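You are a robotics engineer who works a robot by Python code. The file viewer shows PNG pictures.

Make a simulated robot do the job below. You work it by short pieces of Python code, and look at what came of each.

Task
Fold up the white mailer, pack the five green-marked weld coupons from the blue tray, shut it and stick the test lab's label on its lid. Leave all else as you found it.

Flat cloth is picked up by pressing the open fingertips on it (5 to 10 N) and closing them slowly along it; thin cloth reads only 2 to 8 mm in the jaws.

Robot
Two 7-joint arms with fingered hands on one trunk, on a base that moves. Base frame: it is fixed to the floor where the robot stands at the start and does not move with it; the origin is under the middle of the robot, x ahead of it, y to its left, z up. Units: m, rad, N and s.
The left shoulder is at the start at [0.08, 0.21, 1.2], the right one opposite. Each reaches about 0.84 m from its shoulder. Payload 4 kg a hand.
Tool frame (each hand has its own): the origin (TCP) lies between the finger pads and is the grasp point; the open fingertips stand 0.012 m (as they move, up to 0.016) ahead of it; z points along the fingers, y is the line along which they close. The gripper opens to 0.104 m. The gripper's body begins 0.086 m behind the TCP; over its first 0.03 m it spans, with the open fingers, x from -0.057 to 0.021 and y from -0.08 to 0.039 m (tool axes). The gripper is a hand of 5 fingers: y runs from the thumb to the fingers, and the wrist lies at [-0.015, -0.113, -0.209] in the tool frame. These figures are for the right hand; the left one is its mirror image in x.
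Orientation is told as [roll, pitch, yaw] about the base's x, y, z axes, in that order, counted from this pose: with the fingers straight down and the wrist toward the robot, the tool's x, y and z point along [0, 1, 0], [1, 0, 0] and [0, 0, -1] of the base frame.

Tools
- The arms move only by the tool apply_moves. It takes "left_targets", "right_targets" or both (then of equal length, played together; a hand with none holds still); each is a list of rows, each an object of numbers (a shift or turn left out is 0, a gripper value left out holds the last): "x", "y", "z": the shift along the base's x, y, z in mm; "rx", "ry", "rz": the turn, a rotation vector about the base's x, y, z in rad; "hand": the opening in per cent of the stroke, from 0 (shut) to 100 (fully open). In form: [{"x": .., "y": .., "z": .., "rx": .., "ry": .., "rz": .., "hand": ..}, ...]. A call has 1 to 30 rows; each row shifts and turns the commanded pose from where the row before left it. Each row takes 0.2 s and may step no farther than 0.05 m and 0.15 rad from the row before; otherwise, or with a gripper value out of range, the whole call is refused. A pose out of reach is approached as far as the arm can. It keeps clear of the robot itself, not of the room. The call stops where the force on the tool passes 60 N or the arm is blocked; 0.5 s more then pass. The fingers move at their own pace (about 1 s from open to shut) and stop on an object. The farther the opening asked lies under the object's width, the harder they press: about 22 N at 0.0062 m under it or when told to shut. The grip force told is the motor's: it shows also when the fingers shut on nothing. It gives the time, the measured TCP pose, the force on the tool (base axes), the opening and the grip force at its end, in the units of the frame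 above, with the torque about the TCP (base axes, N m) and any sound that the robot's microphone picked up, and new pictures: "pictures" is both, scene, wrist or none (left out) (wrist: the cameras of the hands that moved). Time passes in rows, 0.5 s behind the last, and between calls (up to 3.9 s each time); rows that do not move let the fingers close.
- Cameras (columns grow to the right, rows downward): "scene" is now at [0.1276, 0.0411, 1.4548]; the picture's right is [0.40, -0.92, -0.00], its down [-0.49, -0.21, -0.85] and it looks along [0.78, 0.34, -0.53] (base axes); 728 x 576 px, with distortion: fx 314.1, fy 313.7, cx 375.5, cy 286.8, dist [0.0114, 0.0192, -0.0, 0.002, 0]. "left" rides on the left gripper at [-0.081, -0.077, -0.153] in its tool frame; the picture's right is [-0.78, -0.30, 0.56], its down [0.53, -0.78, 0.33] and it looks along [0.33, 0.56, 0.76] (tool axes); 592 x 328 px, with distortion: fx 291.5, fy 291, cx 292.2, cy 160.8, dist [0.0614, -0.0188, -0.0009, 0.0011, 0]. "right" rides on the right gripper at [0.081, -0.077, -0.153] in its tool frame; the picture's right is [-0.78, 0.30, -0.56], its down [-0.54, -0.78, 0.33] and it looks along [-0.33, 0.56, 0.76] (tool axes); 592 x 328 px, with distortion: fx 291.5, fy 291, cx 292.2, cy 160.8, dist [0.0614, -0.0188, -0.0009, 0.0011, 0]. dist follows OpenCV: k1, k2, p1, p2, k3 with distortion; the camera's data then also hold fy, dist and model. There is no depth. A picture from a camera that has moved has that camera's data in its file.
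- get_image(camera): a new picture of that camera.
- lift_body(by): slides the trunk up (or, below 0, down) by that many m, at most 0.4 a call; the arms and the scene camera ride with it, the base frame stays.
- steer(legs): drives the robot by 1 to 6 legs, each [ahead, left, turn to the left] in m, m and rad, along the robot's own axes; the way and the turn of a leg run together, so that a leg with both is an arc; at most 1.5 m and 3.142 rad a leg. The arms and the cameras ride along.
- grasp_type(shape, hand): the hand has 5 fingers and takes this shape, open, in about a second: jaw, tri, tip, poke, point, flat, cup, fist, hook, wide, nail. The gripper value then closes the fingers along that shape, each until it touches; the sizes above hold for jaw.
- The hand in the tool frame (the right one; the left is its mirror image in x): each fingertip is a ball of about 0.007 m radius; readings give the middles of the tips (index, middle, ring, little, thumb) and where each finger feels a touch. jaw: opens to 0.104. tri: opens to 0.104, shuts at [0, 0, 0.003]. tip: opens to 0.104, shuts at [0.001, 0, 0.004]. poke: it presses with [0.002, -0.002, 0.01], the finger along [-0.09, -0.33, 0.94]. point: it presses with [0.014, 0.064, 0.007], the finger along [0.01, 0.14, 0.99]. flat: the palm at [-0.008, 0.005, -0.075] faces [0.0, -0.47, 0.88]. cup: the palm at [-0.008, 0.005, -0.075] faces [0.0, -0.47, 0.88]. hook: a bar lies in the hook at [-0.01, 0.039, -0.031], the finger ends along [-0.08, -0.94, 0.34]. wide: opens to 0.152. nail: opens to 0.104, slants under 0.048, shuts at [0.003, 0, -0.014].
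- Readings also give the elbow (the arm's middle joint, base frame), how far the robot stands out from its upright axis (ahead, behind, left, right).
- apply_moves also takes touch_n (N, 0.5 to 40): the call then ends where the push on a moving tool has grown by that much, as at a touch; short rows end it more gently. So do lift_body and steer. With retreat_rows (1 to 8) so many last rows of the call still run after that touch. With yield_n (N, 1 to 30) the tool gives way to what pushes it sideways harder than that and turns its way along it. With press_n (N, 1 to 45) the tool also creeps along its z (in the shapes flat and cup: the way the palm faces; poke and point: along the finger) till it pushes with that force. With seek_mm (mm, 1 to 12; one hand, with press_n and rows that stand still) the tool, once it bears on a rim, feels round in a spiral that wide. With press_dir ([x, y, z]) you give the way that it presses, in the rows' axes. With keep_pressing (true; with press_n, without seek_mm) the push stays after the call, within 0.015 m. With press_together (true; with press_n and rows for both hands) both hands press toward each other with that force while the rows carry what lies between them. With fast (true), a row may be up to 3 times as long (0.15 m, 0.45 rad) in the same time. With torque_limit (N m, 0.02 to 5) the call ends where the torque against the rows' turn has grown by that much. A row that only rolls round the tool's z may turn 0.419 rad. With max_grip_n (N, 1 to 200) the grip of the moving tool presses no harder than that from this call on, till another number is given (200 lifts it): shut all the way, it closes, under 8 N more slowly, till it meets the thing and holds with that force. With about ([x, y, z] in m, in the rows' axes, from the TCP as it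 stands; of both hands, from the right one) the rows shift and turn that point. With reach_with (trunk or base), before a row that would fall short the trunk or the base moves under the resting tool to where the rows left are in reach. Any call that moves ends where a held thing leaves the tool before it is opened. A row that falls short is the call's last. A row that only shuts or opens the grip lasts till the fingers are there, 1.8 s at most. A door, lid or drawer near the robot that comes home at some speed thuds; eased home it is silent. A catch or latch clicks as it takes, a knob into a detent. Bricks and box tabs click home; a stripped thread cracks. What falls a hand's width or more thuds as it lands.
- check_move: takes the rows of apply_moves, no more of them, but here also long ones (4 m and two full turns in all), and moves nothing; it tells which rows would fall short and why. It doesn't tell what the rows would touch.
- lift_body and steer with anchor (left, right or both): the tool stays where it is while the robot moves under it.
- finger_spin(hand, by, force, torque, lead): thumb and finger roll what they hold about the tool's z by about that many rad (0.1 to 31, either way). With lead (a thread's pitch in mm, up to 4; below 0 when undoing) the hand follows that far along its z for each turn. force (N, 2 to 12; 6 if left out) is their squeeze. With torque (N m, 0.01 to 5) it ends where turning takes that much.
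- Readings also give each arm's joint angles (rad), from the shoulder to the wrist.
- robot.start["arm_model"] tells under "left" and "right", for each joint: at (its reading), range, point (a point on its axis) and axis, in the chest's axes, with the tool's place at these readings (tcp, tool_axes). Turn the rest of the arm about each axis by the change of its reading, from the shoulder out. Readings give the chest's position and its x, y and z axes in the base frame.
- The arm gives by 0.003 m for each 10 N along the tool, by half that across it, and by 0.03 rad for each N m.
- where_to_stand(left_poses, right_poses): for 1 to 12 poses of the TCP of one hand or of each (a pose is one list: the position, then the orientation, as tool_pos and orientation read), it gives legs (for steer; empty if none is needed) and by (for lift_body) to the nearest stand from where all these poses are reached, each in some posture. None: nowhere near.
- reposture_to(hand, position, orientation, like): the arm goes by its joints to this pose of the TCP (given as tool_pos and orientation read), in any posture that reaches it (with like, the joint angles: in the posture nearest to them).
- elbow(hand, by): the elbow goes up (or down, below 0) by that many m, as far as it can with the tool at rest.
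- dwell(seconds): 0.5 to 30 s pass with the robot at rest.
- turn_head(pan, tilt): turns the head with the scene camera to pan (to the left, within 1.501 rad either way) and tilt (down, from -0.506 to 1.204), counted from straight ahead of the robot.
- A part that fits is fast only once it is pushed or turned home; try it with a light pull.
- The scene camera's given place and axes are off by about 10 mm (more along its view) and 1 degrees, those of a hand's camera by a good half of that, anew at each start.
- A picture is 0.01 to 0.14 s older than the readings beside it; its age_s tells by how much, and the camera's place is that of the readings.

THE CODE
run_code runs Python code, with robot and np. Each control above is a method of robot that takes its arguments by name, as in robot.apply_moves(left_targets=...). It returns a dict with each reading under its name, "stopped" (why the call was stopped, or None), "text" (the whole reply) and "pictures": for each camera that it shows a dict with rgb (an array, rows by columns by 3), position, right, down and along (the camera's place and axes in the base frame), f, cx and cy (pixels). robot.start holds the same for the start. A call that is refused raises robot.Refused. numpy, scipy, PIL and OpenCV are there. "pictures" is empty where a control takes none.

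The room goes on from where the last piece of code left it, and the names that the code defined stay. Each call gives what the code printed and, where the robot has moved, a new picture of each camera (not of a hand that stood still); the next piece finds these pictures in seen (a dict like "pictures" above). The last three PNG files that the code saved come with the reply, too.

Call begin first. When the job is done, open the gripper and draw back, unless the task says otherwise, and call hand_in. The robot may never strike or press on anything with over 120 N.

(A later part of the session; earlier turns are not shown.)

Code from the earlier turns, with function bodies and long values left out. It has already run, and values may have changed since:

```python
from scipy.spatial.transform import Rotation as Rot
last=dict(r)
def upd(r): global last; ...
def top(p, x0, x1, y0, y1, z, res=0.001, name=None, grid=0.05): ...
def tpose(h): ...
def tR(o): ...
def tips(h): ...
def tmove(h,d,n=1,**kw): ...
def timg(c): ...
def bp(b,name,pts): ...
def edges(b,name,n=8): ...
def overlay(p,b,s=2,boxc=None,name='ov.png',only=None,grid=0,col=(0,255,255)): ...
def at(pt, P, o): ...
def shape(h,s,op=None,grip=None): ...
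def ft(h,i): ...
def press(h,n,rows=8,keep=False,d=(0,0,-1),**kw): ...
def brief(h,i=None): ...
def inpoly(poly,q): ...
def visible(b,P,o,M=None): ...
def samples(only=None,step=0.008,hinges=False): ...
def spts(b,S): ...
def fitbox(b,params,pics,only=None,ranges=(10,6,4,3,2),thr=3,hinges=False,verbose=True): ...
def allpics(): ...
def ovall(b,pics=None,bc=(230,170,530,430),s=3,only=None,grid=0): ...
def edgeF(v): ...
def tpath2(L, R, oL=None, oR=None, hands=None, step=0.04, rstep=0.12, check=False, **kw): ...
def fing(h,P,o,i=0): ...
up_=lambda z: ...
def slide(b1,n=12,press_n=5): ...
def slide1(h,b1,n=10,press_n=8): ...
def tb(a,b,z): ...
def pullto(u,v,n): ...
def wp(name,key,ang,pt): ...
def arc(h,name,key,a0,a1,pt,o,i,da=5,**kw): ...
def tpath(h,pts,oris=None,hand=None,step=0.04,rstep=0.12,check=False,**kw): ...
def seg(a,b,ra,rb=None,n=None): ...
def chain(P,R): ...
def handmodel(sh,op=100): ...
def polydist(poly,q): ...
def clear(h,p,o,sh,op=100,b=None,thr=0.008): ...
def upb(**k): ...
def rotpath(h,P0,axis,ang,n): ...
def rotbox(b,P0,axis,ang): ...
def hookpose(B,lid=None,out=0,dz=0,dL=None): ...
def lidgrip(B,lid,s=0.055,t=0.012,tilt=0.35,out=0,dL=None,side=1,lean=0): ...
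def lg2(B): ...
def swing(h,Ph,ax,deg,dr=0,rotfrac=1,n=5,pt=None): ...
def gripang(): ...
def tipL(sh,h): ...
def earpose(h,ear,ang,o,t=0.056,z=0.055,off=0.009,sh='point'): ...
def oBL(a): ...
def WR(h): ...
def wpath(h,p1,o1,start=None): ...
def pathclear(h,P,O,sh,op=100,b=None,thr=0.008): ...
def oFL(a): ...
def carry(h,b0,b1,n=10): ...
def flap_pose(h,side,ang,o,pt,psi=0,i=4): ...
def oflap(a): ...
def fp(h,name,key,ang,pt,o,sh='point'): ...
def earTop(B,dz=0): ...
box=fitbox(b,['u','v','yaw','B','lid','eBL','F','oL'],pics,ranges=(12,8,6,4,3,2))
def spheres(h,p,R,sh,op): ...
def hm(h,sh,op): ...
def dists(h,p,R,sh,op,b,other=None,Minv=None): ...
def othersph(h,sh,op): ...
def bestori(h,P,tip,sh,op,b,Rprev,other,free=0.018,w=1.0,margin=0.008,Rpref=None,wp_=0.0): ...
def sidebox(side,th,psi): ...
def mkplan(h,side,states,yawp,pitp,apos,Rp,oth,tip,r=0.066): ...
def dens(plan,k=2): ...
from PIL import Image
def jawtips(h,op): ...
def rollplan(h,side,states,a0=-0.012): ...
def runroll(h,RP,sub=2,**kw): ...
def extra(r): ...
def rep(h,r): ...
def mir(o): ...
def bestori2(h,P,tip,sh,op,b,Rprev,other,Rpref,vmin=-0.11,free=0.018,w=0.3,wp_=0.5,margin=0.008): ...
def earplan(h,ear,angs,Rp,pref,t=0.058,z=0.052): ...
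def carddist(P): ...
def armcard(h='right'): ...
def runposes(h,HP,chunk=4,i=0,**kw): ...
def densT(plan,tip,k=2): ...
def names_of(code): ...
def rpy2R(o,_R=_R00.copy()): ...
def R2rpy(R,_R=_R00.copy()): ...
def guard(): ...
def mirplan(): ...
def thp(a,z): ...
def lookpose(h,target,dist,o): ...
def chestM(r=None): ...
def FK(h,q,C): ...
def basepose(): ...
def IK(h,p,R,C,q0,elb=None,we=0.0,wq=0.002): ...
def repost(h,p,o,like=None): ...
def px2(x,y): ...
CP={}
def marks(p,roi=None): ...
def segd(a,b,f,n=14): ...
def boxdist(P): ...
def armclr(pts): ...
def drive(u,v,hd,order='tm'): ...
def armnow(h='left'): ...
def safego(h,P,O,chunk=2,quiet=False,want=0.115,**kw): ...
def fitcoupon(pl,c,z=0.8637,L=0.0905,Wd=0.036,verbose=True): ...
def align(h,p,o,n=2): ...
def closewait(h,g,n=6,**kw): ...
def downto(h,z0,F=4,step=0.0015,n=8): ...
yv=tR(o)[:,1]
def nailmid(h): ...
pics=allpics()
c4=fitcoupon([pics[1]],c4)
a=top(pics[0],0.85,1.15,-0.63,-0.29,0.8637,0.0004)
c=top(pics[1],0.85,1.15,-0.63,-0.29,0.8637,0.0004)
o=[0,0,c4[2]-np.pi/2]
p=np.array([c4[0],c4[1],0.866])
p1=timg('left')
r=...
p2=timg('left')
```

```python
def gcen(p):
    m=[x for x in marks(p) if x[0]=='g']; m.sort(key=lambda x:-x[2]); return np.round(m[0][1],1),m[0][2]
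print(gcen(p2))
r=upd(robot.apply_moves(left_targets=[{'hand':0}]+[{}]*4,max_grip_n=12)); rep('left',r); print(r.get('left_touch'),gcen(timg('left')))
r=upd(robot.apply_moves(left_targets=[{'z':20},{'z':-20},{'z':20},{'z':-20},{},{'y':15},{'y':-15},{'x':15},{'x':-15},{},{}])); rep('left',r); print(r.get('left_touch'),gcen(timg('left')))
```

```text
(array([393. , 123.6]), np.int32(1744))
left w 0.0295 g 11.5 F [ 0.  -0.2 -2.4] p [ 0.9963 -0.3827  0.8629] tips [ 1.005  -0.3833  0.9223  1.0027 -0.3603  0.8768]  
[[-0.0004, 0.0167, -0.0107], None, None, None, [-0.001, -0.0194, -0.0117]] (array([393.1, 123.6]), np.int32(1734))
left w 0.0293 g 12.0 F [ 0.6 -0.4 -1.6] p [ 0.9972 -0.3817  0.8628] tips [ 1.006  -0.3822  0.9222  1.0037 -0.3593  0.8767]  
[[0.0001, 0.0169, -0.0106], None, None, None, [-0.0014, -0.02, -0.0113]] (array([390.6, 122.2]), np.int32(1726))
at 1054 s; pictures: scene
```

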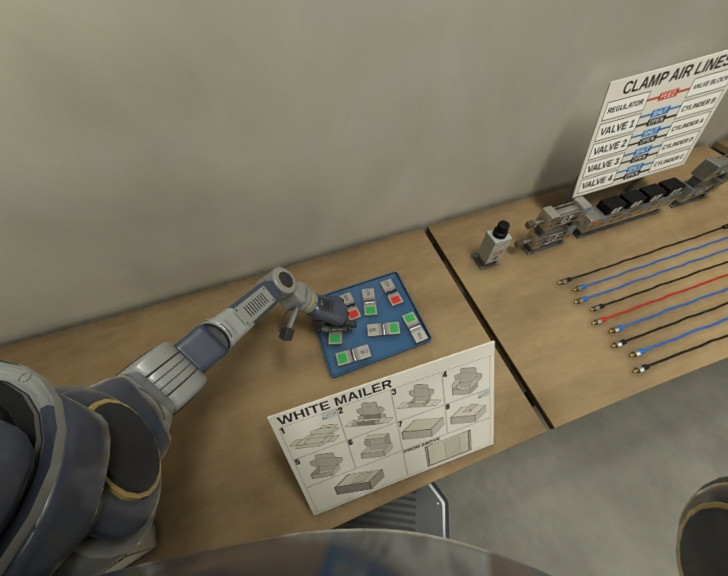

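```python
def interp(h,pts,oris,step=0.015,rstep=0.06):
    p0,Ra=tpose(h); P=[];O=[]
    for p,o in zip(pts,oris):
        p=np.array(p,float); R=tR(o); rv=Rot.from_matrix(R@Ra.T).as_rotvec(); n=max(1,int(np.ceil(max(np.linalg.norm(p-p0)/step,np.linalg.norm(rv)/rstep))))
        for t in np.linspace(0,1,n+1)[1:]: P.append(p0+(p-p0)*t); O.append(Rot.from_rotvec(rv*t).as_matrix()@Ra)
        p0,Ra=p,R
    return P,O
oC=[0,0,box['yaw']-np.pi/2]; pC=np.array([0.99,-0.135,0.945])
for u in np.arange(0.99,0.72,-0.03): print(round(u,2),clear('left',[u,-0.135,0.945],oC,'nail',30,box,0.02))
for v in np.arange(-0.13,0.25,0.04): print(round(v,2),clear('left',[0.725,v,0.945],oC,'nail',30,box,0.012))
for bb_ in (0.045,0.035,0.025,-0.035,-0.045): print(bb_,clear('left',tb(-0.002,bb_,0.0),oC,'nail',42,box,0.006))
P,O=interp('left',[[0.996,-0.383,0.885],[0.99,-0.2,0.89],pC],[tpose('left')[1],oC,oC])
ok=safego('left',P,O,chunk=8,quiet=True); rep('left',last); print(last.get('left_touch'))
```

```text
0.99 []
0.96 []
0.93 []
0.9 []
0.87 []
0.84 []
0.81 []
0.78 []
0.75 []
0.72 []
-0.13 []
-0.09 []
-0.05 []
-0.01 []
0.03 []
0.07 []
0.11 []
0.15 [('wrist', 'tuck', 11)]
0.19 [('wrist', 'tuck', 4)]
0.23 [('wrist', 'tuck', 12)]
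0.045 [('wrist', 'dL', 0), ('index', 'base', 4), ('thumb', 'base', 4), ('thumb', 'eFL', 4), ('thumb', 'iL', 0)]
0.035 [('wrist', 'dL', -1), ('index', 'base', 4), ('thumb', 'base', 4)]
0.025 [('wrist', 'dL', -2), ('index', 'base', 4), ('thumb', 'base', 4)]
-0.035 [('wrist', 'lid', -4), ('wrist', 'tuck', 1), ('wrist', 'dL', 4), ('index', 'base', 4), ('thumb', 'base', 4)]
-0.045 [('wrist', 'lid', -4), ('wrist', 'tuck', 1), ('index', 'base', 4), ('index', 'eFR', 3), ('index', 'oR', 6), ('index', 'iR', -1), ('thumb', 'base', 4)]
p [ 0.9894 -0.1337  0.9438] F [ 0.4  0.2 -3. ] elb [0.69 0.01 1.21] clr 0.238 0.132 
left w 0.0293 g 12.2 F [ 0.4  0.2 -3. ] p [ 0.9894 -0.1337  0.9438] tips [ 0.9974 -0.13    1.0032  0.9828 -0.1097  0.9579]  
[[0.0008, 0.0175, -0.0113], None, None, None, [0.0005, -0.0192, -0.011]]
at 1061 s; pictures: scene, left
```

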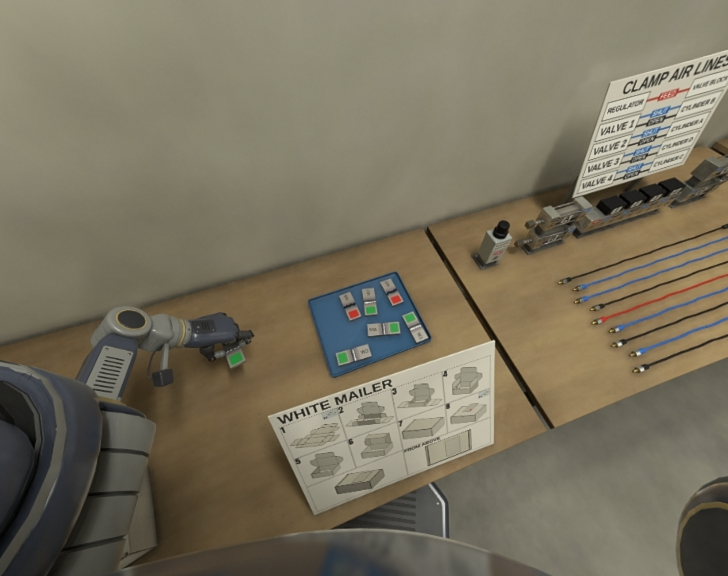

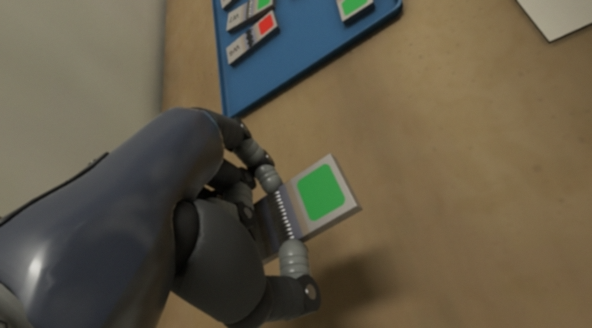

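```python
def slide_base(ds):
    bh=basepose()[2]; legs=[[float(np.array(d)@[np.cos(bh),np.sin(bh)]),float(np.array(d)@[-np.sin(bh),np.cos(bh)]),0] for d in ds]
    r=upd(robot.steer(legs=legs)); print('base',basepose(),r['stopped'] or '',extra(r) or ''); return r
oP=[0,0,box['yaw']-np.pi/2+0.15]
for bb_ in (0.035,-0.035): print(bb_,clear('left',tb(-0.004,bb_,0.0),oP,'nail',42,box,0.012))
P,O=interp('left',[pC],[oP]); safego('left',P,O,chunk=8,quiet=True)
BPICK=basepose().copy()
r=slide_base([(-0.27,0)]); rep('left',r); print(armnow()[0][[3,5]],armnow()[1])
if not r['stopped']:
    r=slide_base([(0.0,0.30)]); rep('left',r); print(armnow()[0][[3,5]],armnow()[1])
upd(robot.turn_head(pan=0.75,tilt=0.95))
pics=allpics(); b=fitbox(box,['u','v','yaw','F','B','lid'],pics[:2]); ovall(b,pics,(200,150,540,450))
```

```text
0.035 [('index', 'base', 4), ('index', 'table', 8), ('thumb', 'base', 4), ('thumb', 'iL', 11), ('thumb', 'table', 7)]
-0.035 [('index', 'base', 4), ('index', 'iR', 9), ('index', 'table', 8), ('thumb', 'base', 4), ('thumb', 'table', 7)]
p [ 0.992  -0.1371  0.9462] F [ 0.3 -0.3 -2.8] elb [0.69 0.04 1.24] clr 0.254 0.125 
base [ 0.2351 -0.3299 -0.456 ]  
left w 0.0293 g 12.4 F [ 0.6  1.2 -2.8] p [ 0.7216 -0.1398  0.9454] tips [ 0.729  -0.1347  1.0048  0.7118 -0.1168  0.9593]  
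[[ 0.4167  0.0402  1.2401]
 [ 0.6976 -0.0256  1.1556]] (np.float64(0.2115244484229795), np.float64(0.1926975318539497))
base [ 0.239  -0.0306 -0.455 ]  
left w 0.0293 g 11.9 F [ 0.4 -0.3 -1.8] p [0.7249 0.1635 0.9438] tips [0.7323 0.1686 1.0032 0.7151 0.1864 0.9577]  
[[0.4211 0.3425 1.2399]
 [0.702  0.2773 1.1549]] (np.float64(0.5054330262841206), np.float64(0.09417108668782034))
{'u': 0.7306, 'v': 0.2059, 'yaw': 0.1737, 'F': 89.1, 'B': 87.0, 'lid': 2.5} n [140, 38] med 0.35
at 1068 s; pictures: scene, right, left, ov.png
```

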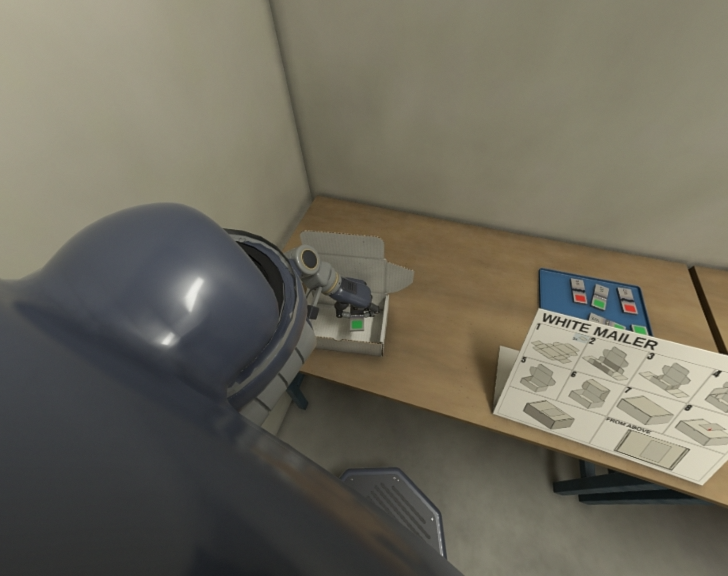

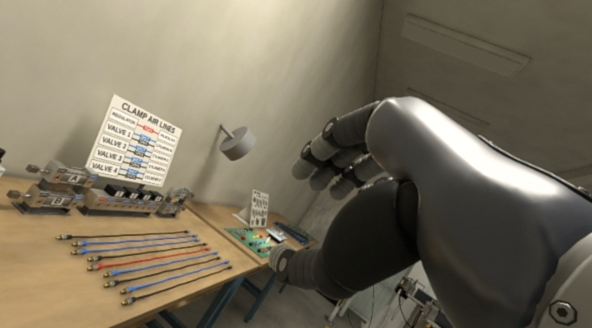

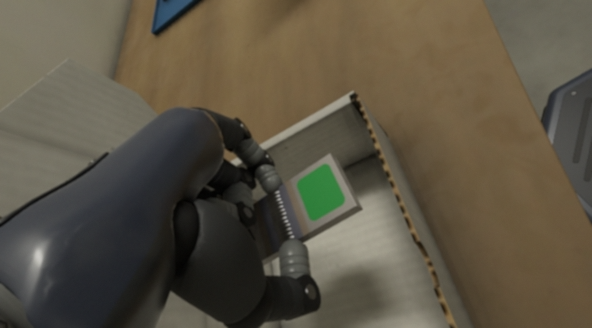

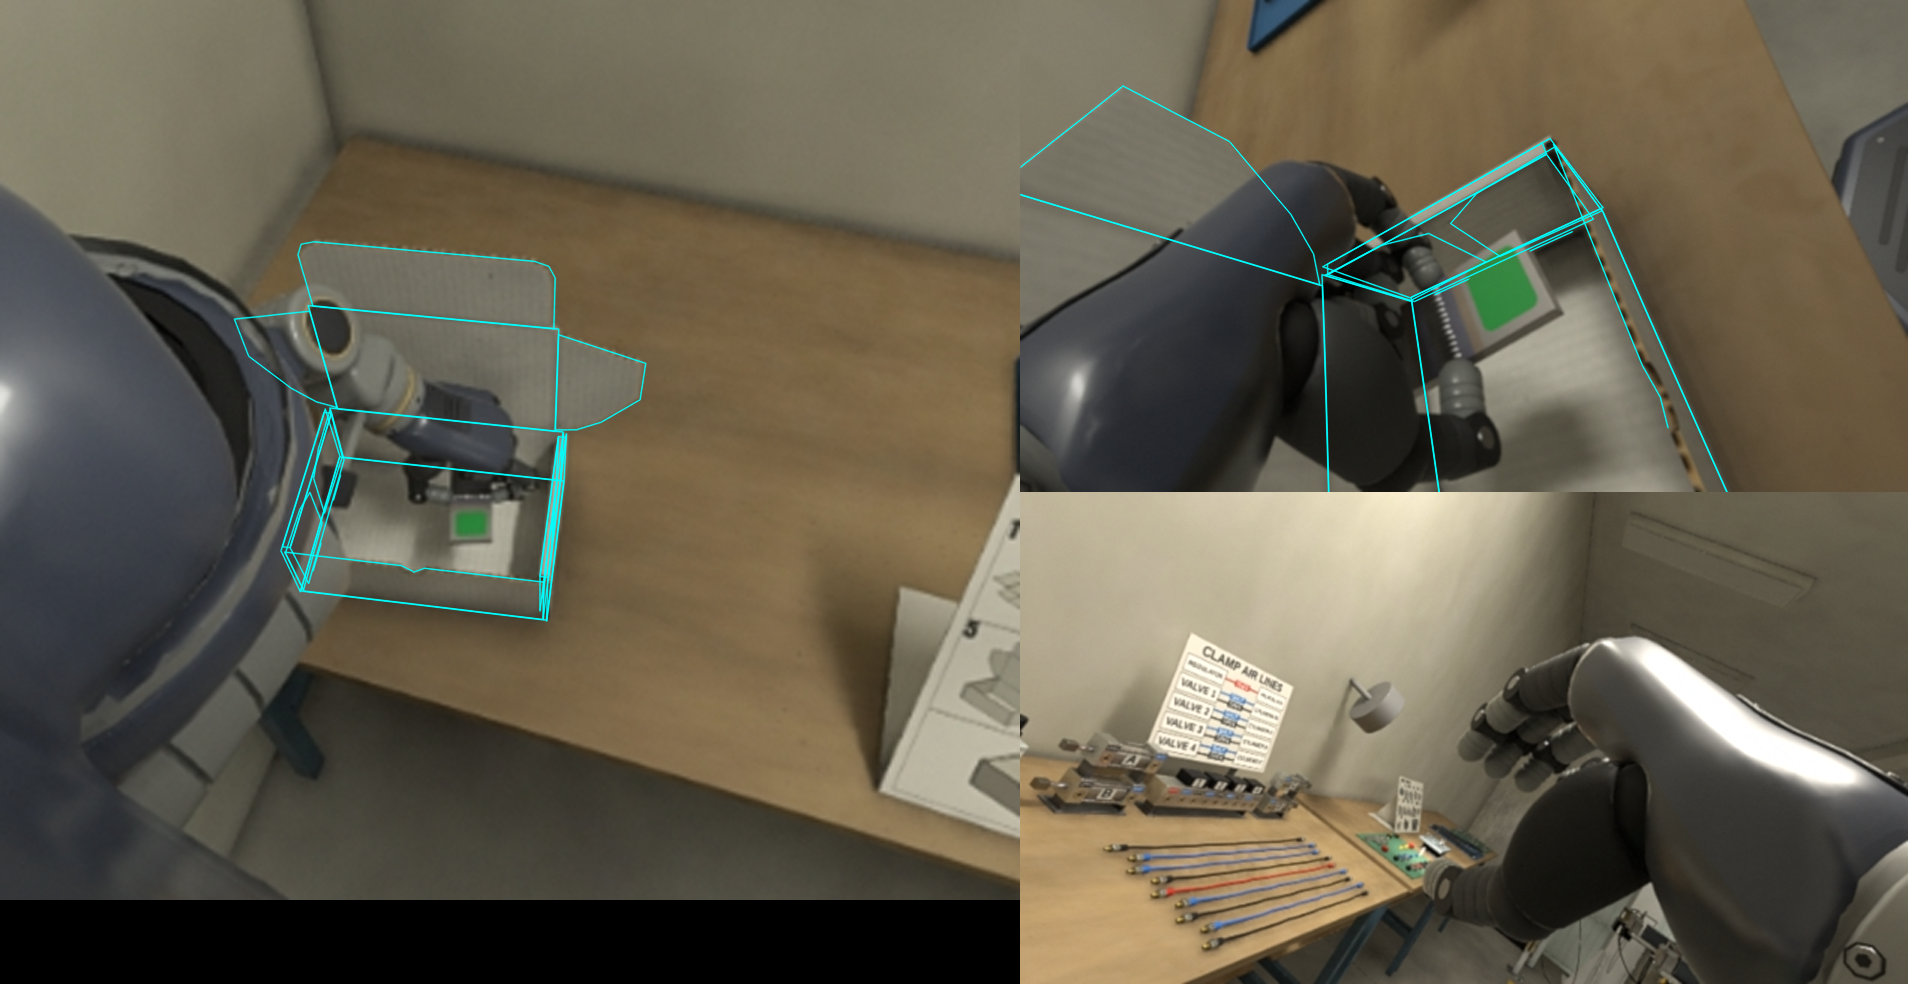

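```python
box.update(b)
def place(a,b_,layer):
    h='left'; z0=0.849+0.009*layer
    p=tb(a,b_,0); p1=p.copy(); p1[2]=0.945; p2=p.copy(); p2[2]=z0+0.007
    P,O=interp(h,[p1,p2],[oP,oP])
    if not safego(h,P,O,chunk=6,quiet=True): return False
    for i in range(9):
        r=tmove(h,[0,0,-0.002],1); r=upd(robot.apply_moves(left_targets=[{}]*3)); fz=r['left_mean force'][2]
        if fz>-0.8: break
    print('set down',tpose(h)[0],fz,r['left_width'])
    r=upd(robot.apply_moves(left_targets=[{'hand':42}]+[{}]*2)); rep(h,r)
    P,O=interp(h,[p1],[oP],step=0.02); ok=safego(h,P,O,chunk=6,quiet=True); rep(h,last)
    return ok
place(-0.003,0.035,0)
pics=allpics(); ovall(None,pics,(200,150,540,450))
```

```text
p [0.7247 0.239  0.854 ] F [ 1.   0.2 -2.3] elb [0.46 0.33 1.24] clr 0.575 0.088 
set down [0.7227 0.2402 0.8474] 1.93 0.0298
left w 0.0432 g 0.1 F [-0.   0.1  0.2] p [0.7224 0.2404 0.8477] tips [0.7293 0.2467 0.895  0.7122 0.2687 0.8616]  
p [0.7223 0.238  0.944 ] F [ 0.  -0.3  0.8] elb [0.42 0.37 1.28] clr 0.58 0.104 
left w 0.0432 g 0.1 F [ 0.  -0.3  0.8] p [0.7223 0.238  0.944 ] tips [0.729  0.2445 0.9913 0.712  0.2663 0.9578]
at 1082 s; pictures: scene, left, ov.png
```

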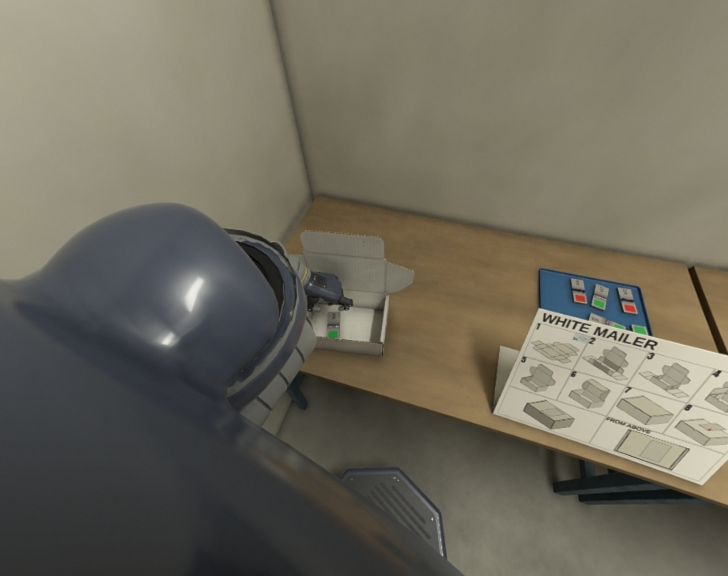

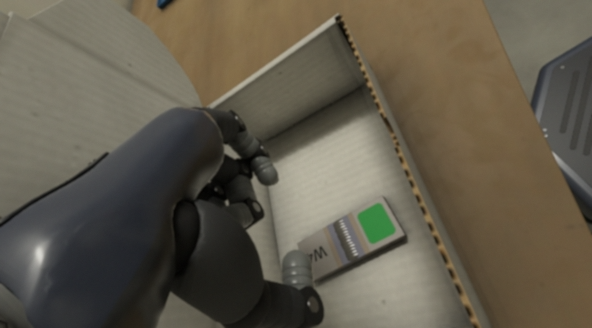

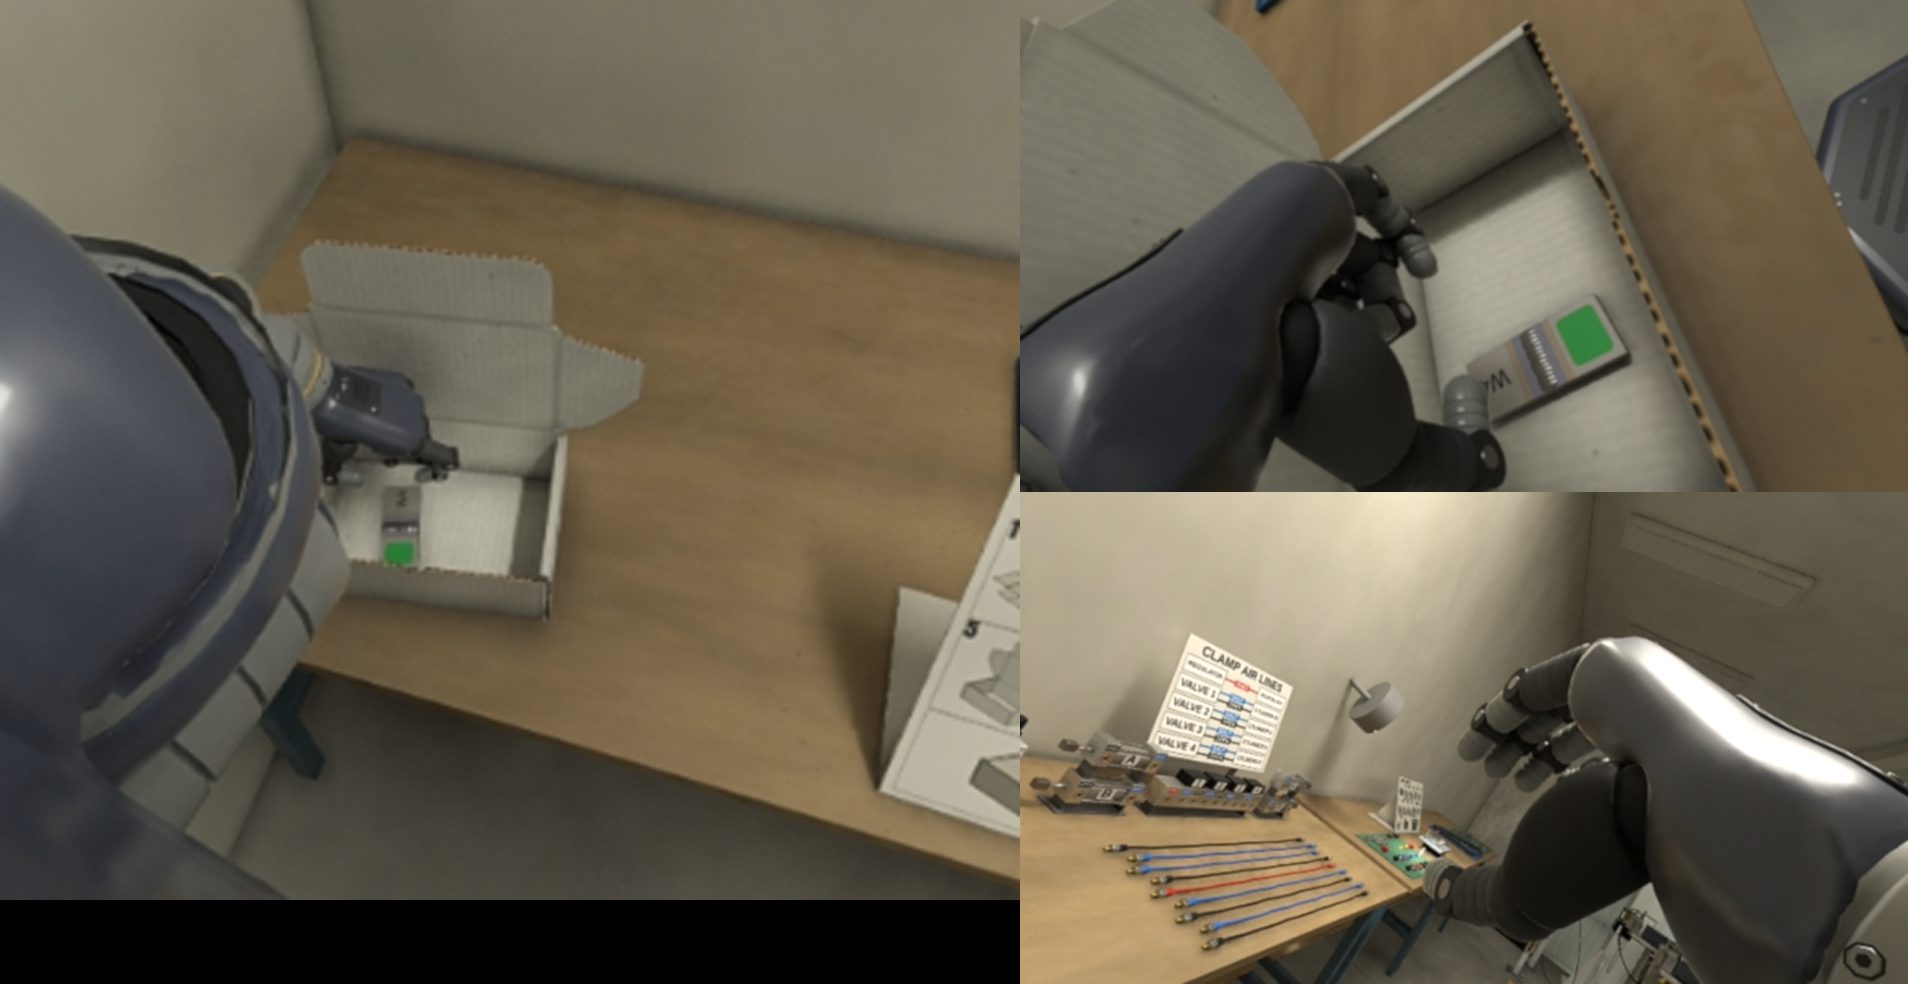

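```python
def to_tray():
    bp_=basepose(); d=BPICK[:2]-bp_[:2]
    tgt=np.array([pC[0]-d[0],pC[1]-d[1],0.945])
    P,O=interp('left',[tgt],[oP],step=0.03); safego('left',P,O,chunk=6,quiet=True)
    r=slide_base([(0,d[1])])
    if r['stopped']: return False
    d=BPICK[:2]-basepose()[:2]; r=slide_base([tuple(d)]); print(tpose('left')[0],armnow()[1])
    if abs(basepose()[2]-BPICK[2])>0.03: upd(robot.steer(legs=[[0,0,float(BPICK[2]-basepose()[2])]]))
    return not r['stopped']
to_tray()
upd(robot.turn_head(pan=0.1,tilt=1.0))
shape('left','nail',46,200)
o3=[0,0,CP['W3'][2]-np.pi/2]
P,O=interp('left',[[0.97,-0.30,0.94],[0.93,-0.38,0.92],[CP['W3'][0]+0.005,CP['W3'][1],0.885]],[[0,0,-1.8],[0,0,-2.6],o3],step=0.03,rstep=0.12)
print(len(P),pathclear('left',P,O,'nail',46)); print(tpath('left',P,O,check=True))
```

```text
p [0.724  0.1605 0.9453] F [-0.  -0.6  0. ] elb [0.44 0.36 1.27] clr 0.504 0.098 
base [ 0.2412 -0.3222 -0.454 ]  
base [ 0.5058 -0.33   -0.442 ]  
[ 0.991  -0.1321  0.9434] (np.float64(0.2708130189999693), np.float64(0.11773131605682292))
18 {}
every row is in reach
left fingertips at the last pose, as now bent (base frame): [[0.814, -0.53, 0.899], [0.847, -0.547, 0.932], [0.846, -0.563, 0.941], [0.845, -0.574, 0.947], [0.875, -0.542, 0.899]]
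at 1089 s; pictures: scene, right, left
```

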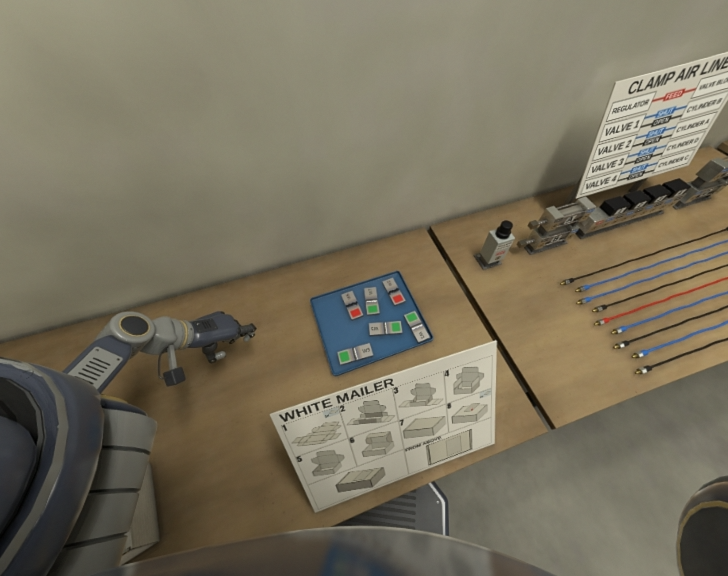

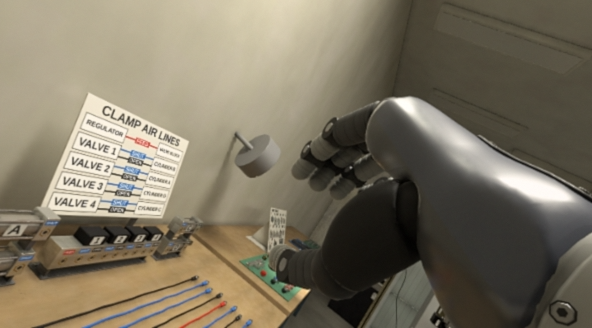

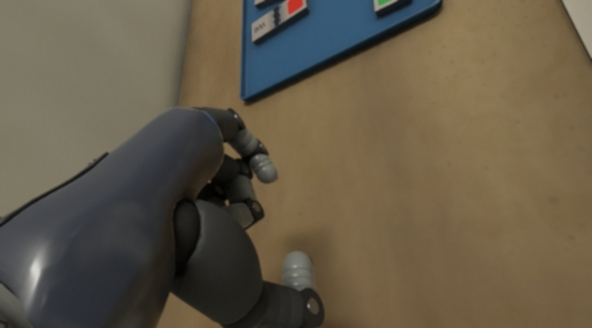

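```python
upd(robot.lift_body(by=-0.04,anchor='left')); print(tpose('left')[0],armnow())
ok=safego('left',P,O,chunk=3)
pics=allpics()
for k in ('W3',): fitcoupon([pics[0]],CP[k]); CP[k]=fitcoupon([pics[1]],CP[k])
print(last['left_joint angles'])
```

```text
[ 0.9888 -0.1318  0.945 ] (array([[ 0.6663, -0.1732,  1.4811],
       [ 0.6663, -0.1733,  1.4111],
       [ 0.6809, -0.0998,  1.3613],
       [ 0.6973,  0.0791,  1.2506],
       [ 0.7822,  0.036 ,  1.227 ],
       [ 0.9649, -0.019 ,  1.155 ],
       [ 0.9788, -0.059 ,  1.0992]]), (np.float64(0.2714962165313447), np.float64(0.10703659920610176)))
p [ 0.9797 -0.2172  0.942 ] F [ 0.  -0.1 -0.9] elb [0.75 0.06 1.24] clr 0.238 0.123 
p [ 0.9724 -0.2978  0.9385] F [-0.3  1.   0.4] elb [0.81 0.02 1.23] clr 0.216 0.132 
p [ 0.9518 -0.3373  0.9327] F [ 0.6  1.3 -0.1] elb [ 0.86 -0.02  1.23] clr 0.211 0.168 
p [ 0.936  -0.3673  0.9222] F [ 0.6 -0.3  0.3] elb [ 0.89 -0.07  1.24] clr 0.206 0.22 
p [ 0.9244 -0.3857  0.905 ] F [-0.3  1.2  0.7] elb [ 0.91 -0.12  1.24] clr 0.204 0.264 
p [ 0.915  -0.4047  0.8859] F [-0.5  0.1  0.3] elb [ 0.91 -0.18  1.24] clr 0.189 0.304 
[ 0.9131 -0.4039 -1.6357] size 0.0905 0.036 n 9 med 0.1
[ 0.9131 -0.4022 -1.612 ] size 0.0891 0.0358 n 58 med 0.11
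[0.33, 0.949, -1.719, 0.792, 1.723, -1.45, -2.307]
at 1098 s; pictures: scene, right, left
```

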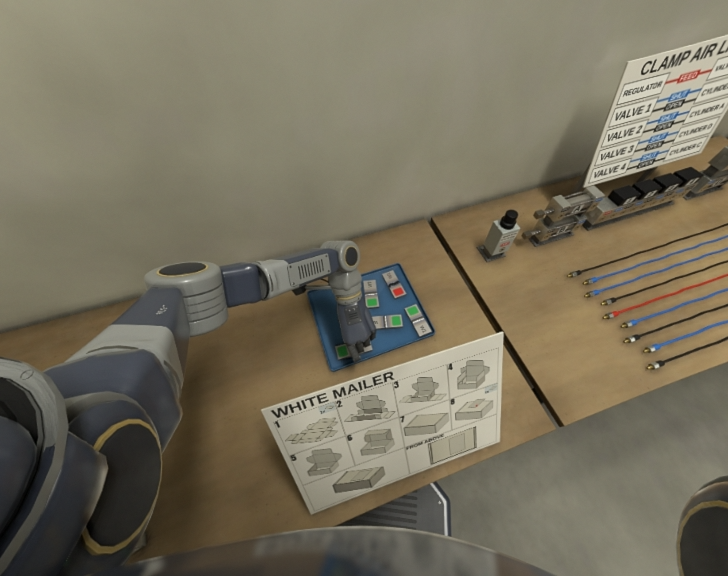

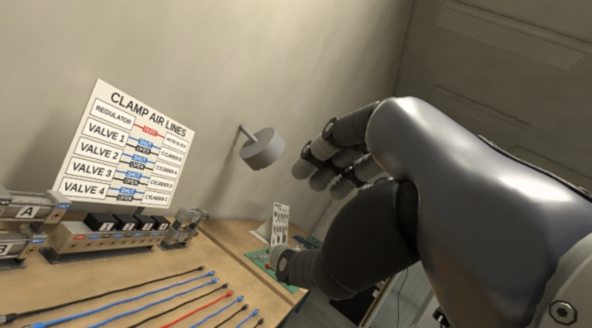

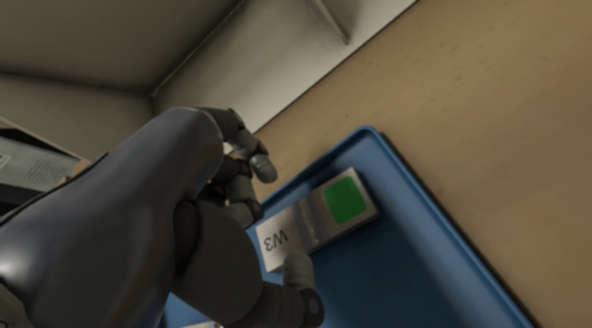

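```python
def nudge(k,o,sgn,dist,off=0.003,z0=0.853):
    c=CP[k]; yv=tR(o)[:,1]*sgn
    align('left',np.array([c[0],c[1],0.866])+yv*off,o)
    r=downto('left',z0,2.0,0.0015,n=5); print(tips('left')[[0,4]])
    r=tmove('left',[0,0,0.001],1)
    r=tmove('left',yv*dist,max(3,int(dist/0.0045))); rep('left',r); print(tips('left')[[0,4]],r.get('left_touch'))
    r=tmove('left',-yv*0.004,1); r=tmove('left',[0,0,0.03],2)
    pl=timg('left'); g=[c[0]+yv[0]*(dist-0.004),c[1]+yv[1]*(dist-0.004),c[2]]
    g=fitcoupon([pl],g,verbose=False); CP[k]=fitcoupon([pl],g); return pl
o3=[0,0,CP['W3'][2]-np.pi/2]
pl=nudge('W3',o3,-1,0.024)
top(pl,0.85,1.05,-0.53,-0.29,0.8637,0.0003,'tr.png')
```

```text
down [ 0.9152 -0.403   0.8504] 3.2 [[-0.0003, 0.0398, -0.0115], None, None, None, None]
[[ 0.8843 -0.4016  0.8647]
 [ 0.9465 -0.4026  0.8644]]
left w 0.0467 g 0.0 F [-1.4  1.  -0.2] p [ 0.9395 -0.4028  0.8517] tips [ 0.9433 -0.4116  0.899   0.9707 -0.4025  0.8658]  
[[ 0.9085 -0.4014  0.8659]
 [ 0.9707 -0.4025  0.8658]] [[0.0, 0.0256, -0.0109], None, None, None, None]
[ 0.933  -0.4029 -1.6828] size 0.089 0.0358 n 56 med 0.12
at 1106 s; pictures: scene, left, tr.png
```

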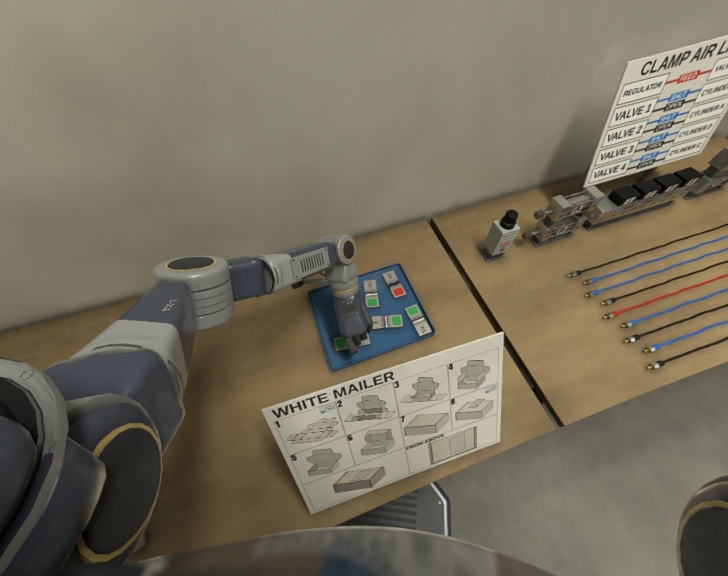

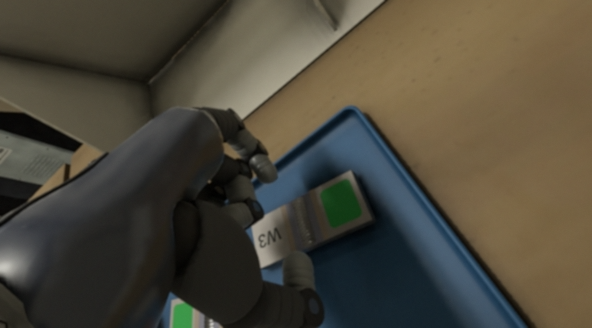

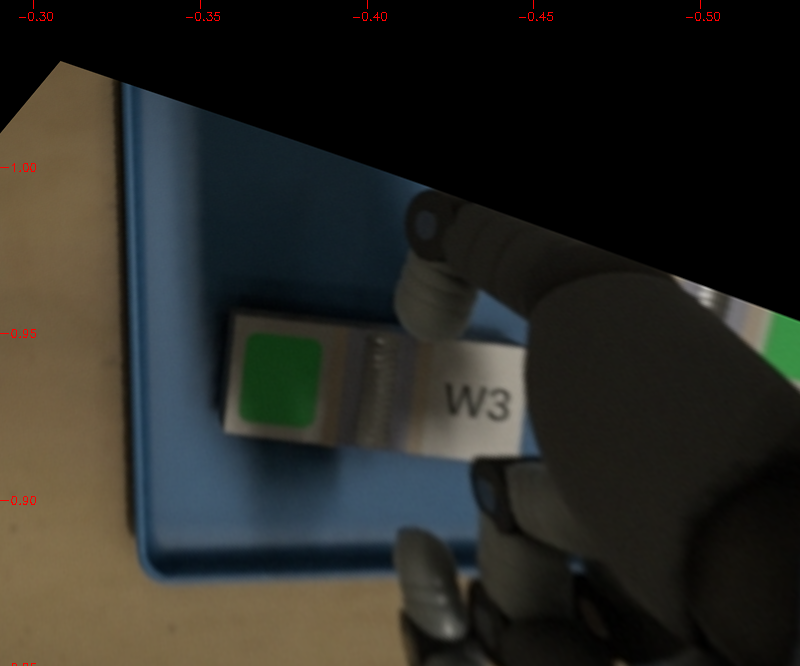

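```python
def pick(k,o):
    c=CP[k]; R=tR(o)
    align('left',np.array([c[0],c[1],0.866])+R[:,0]*0.0015,o); print(tips('left')[[0,4]],c,armnow()[1])
    r=downto('left',0.849,3.0,0.0012); print(tips('left')[[0,4]])
    r=upd(robot.apply_moves(left_targets=[{'hand':0}]+[{}]*5,max_grip_n=8,press_n=3)); rep('left',r); print(r.get('left_touch'))
    r=upd(robot.apply_moves(left_targets=[{}]*3))
    if r['left_width']<0.029: print('narrow'); return False
    r=tmove('left',[0,0,0.016],2); r=upd(robot.apply_moves(left_targets=[{'hand':0}]+[{}]*4,max_grip_n=11)); rep('left',r); print(r['left_mean force'],r.get('left_touch'))
    p1=timg('left')
    r=upd(robot.apply_moves(left_targets=[{'z':15},{'z':-15},{'z':15},{'z':-15},{},{'y':10},{'y':-10},{},{},{}])); r=upd(robot.dwell(seconds=3)); rep('left',r); print(r['left_mean force'],r.get('left_touch'))
    p2=timg('left')
    Image.fromarray(np.hstack([overlay(p,None,4,(220,120,420,320),None) for p in (p1,p2)])).save('c.png')
    return r['left_width']>0.0285
o3=[0,0,CP['W3'][2]-np.pi/2]
print(pick('W3',o3))
```

```text
[[ 0.9017 -0.4001  0.8804]
 [ 0.9642 -0.4067  0.8798]] [ 0.933  -0.4029 -1.6828] (np.float64(0.1833284151163304), np.float64(0.32795804634972403))
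down [ 0.932  -0.4052  0.8476] 6.85 [[-0.0041, 0.0274, -0.0054], None, None, None, [0.0021, -0.0255, -0.0056]]
[[ 0.9007 -0.4009  0.8623]
 [ 0.9629 -0.408   0.8627]]
left w 0.0307 g 7.7 F [-0.  -1.   3.4] p [ 0.9318 -0.4059  0.8469] tips [ 0.9348 -0.4151  0.9012  0.957  -0.4069  0.8617]  
[[-0.002, 0.0175, -0.0111], None, None, None, [0.0005, -0.0191, -0.0124]]
left w 0.0296 g 11.5 F [-0.  -0.6 -2. ] p [ 0.9319 -0.4026  0.8614] tips [ 0.9342 -0.4116  0.9195  0.9559 -0.4034  0.8754]  
[0.04, 0.16, -2.2] [[-0.0001, 0.017, -0.0115], None, None, None, [-0.0001, -0.0191, -0.0103]]
left w 0.0293 g 10.8 F [ 0.1  1.4 -2.6] p [ 0.9303 -0.4051  0.8616] tips [ 0.9326 -0.4141  0.9197  0.9545 -0.4067  0.8762]  
[-0.02, 0.04, -2.26] [[-0.0002, 0.017, -0.011], None, None, None, [0.0014, -0.0184, -0.011]]
True
at 1121 s; pictures: scene, left, c.png
```

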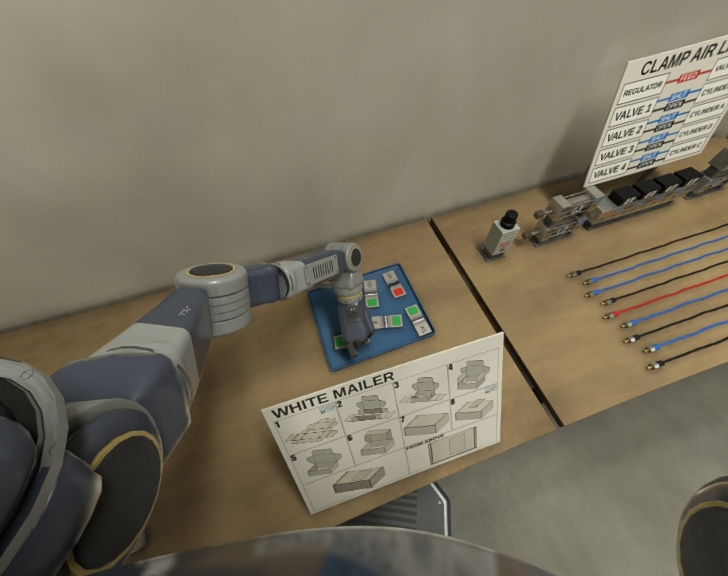

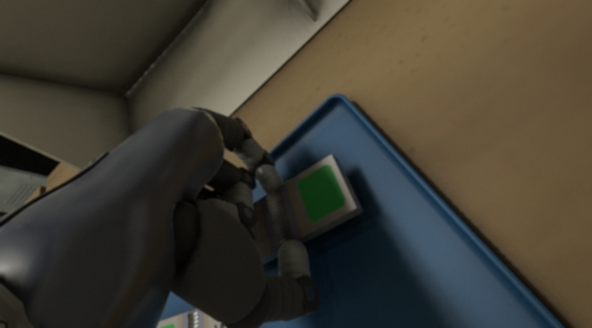

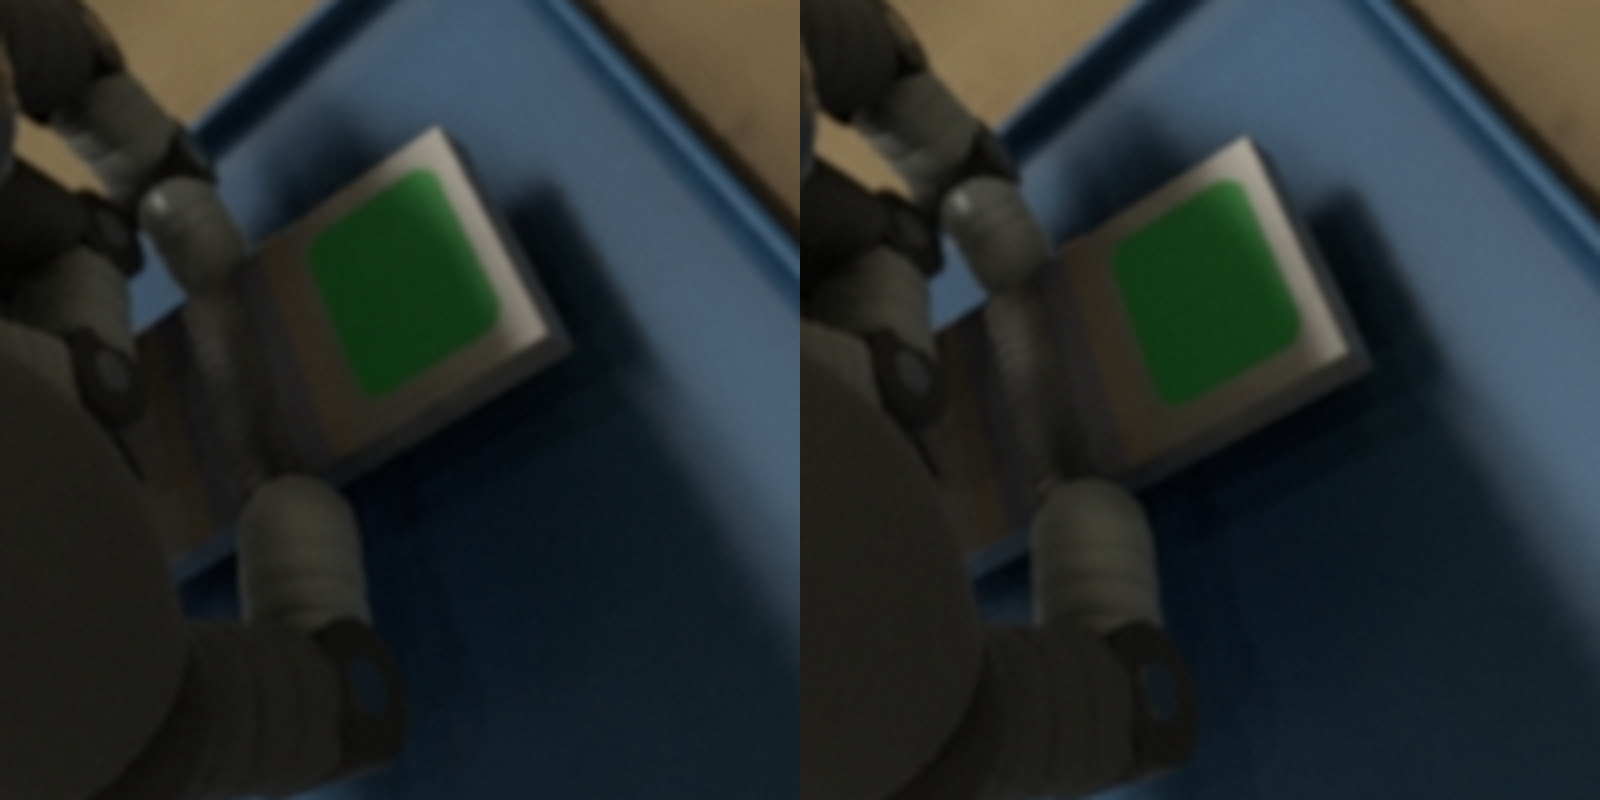

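```python
def to_box(way,oris):
    P,O=interp('left',way+[[0.99,-0.2,0.90],pC],oris+[oP,oP])
    if not safego('left',P,O,chunk=8,quiet=True): return False
    rep('left',last); print(last.get('left_touch'))
    if last['left_width']<0.028: return False
    r=slide_base([(0.724-tpose('left')[0][0],0)])
    if r['stopped'] or armnow()[0][3][1]>0.13: print('check',armnow()); return False
    r=slide_base([(0.724-tpose('left')[0][0],0.30)]); rep('left',r); print(armnow()[0][3],armnow()[1])
    return not r['stopped'] and r['left_width']>0.028
p,R=tpose('left')
ok=to_box([[p[0],p[1],0.88],[0.96,-0.38,0.88],[0.98,-0.35,0.88]],[R,[0,0,-2.4],[0,0,-1.7]])
if ok: ok=place(-0.003,-0.035,0)
upd(robot.turn_head(pan=0.75,tilt=0.95)); print(ok)
```

```text
p [ 0.9908 -0.1341  0.9447] F [ 0.   0.4 -1. ] elb [0.7  0.08 1.25] clr 0.271 0.107 
left w 0.0287 g 10.4 F [ 0.   0.4 -1. ] p [ 0.9908 -0.1341  0.9447] tips [ 0.9983 -0.1283  1.0028  0.9802 -0.1111  0.9587]  
[[0.0007, 0.0179, -0.011], None, None, None, [0.0008, -0.0188, -0.011]]
base [ 0.2332 -0.3312 -0.431 ]  
base [ 0.2442 -0.0328 -0.433 ]  
left w 0.0286 g 11.2 F [-0.   0.1 -1.6] p [0.7245 0.1669 0.944 ] tips [0.7316 0.1729 1.0021 0.7135 0.1898 0.9579]  
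[0.4293 0.3754 1.2482] (np.float64(0.507481181695364), np.float64(0.09880150287858869))
p [0.7336 0.1737 0.8559] F [-0.1  0.1 -3.1] elb [0.45 0.34 1.21] clr 0.509 0.085 
set down [0.7345 0.1736 0.8488] 1.85 0.0297
left w 0.0445 g 0.0 F [ 0.8 -0.2  1.1] p [0.7347 0.1738 0.8489] tips [0.7428 0.1797 0.8971 0.7247 0.2036 0.8639]  
p [0.7327 0.1702 0.9444] F [-0.7  0.5  0. ] elb [0.43 0.37 1.24] clr 0.512 0.089 
left w 0.0427 g 0.1 F [-0.7  0.5  0. ] p [0.7327 0.1702 0.9444] tips [0.74   0.1778 0.9915 0.7219 0.1982 0.9592]  
True
at 1151 s; pictures: scene, right, left
```

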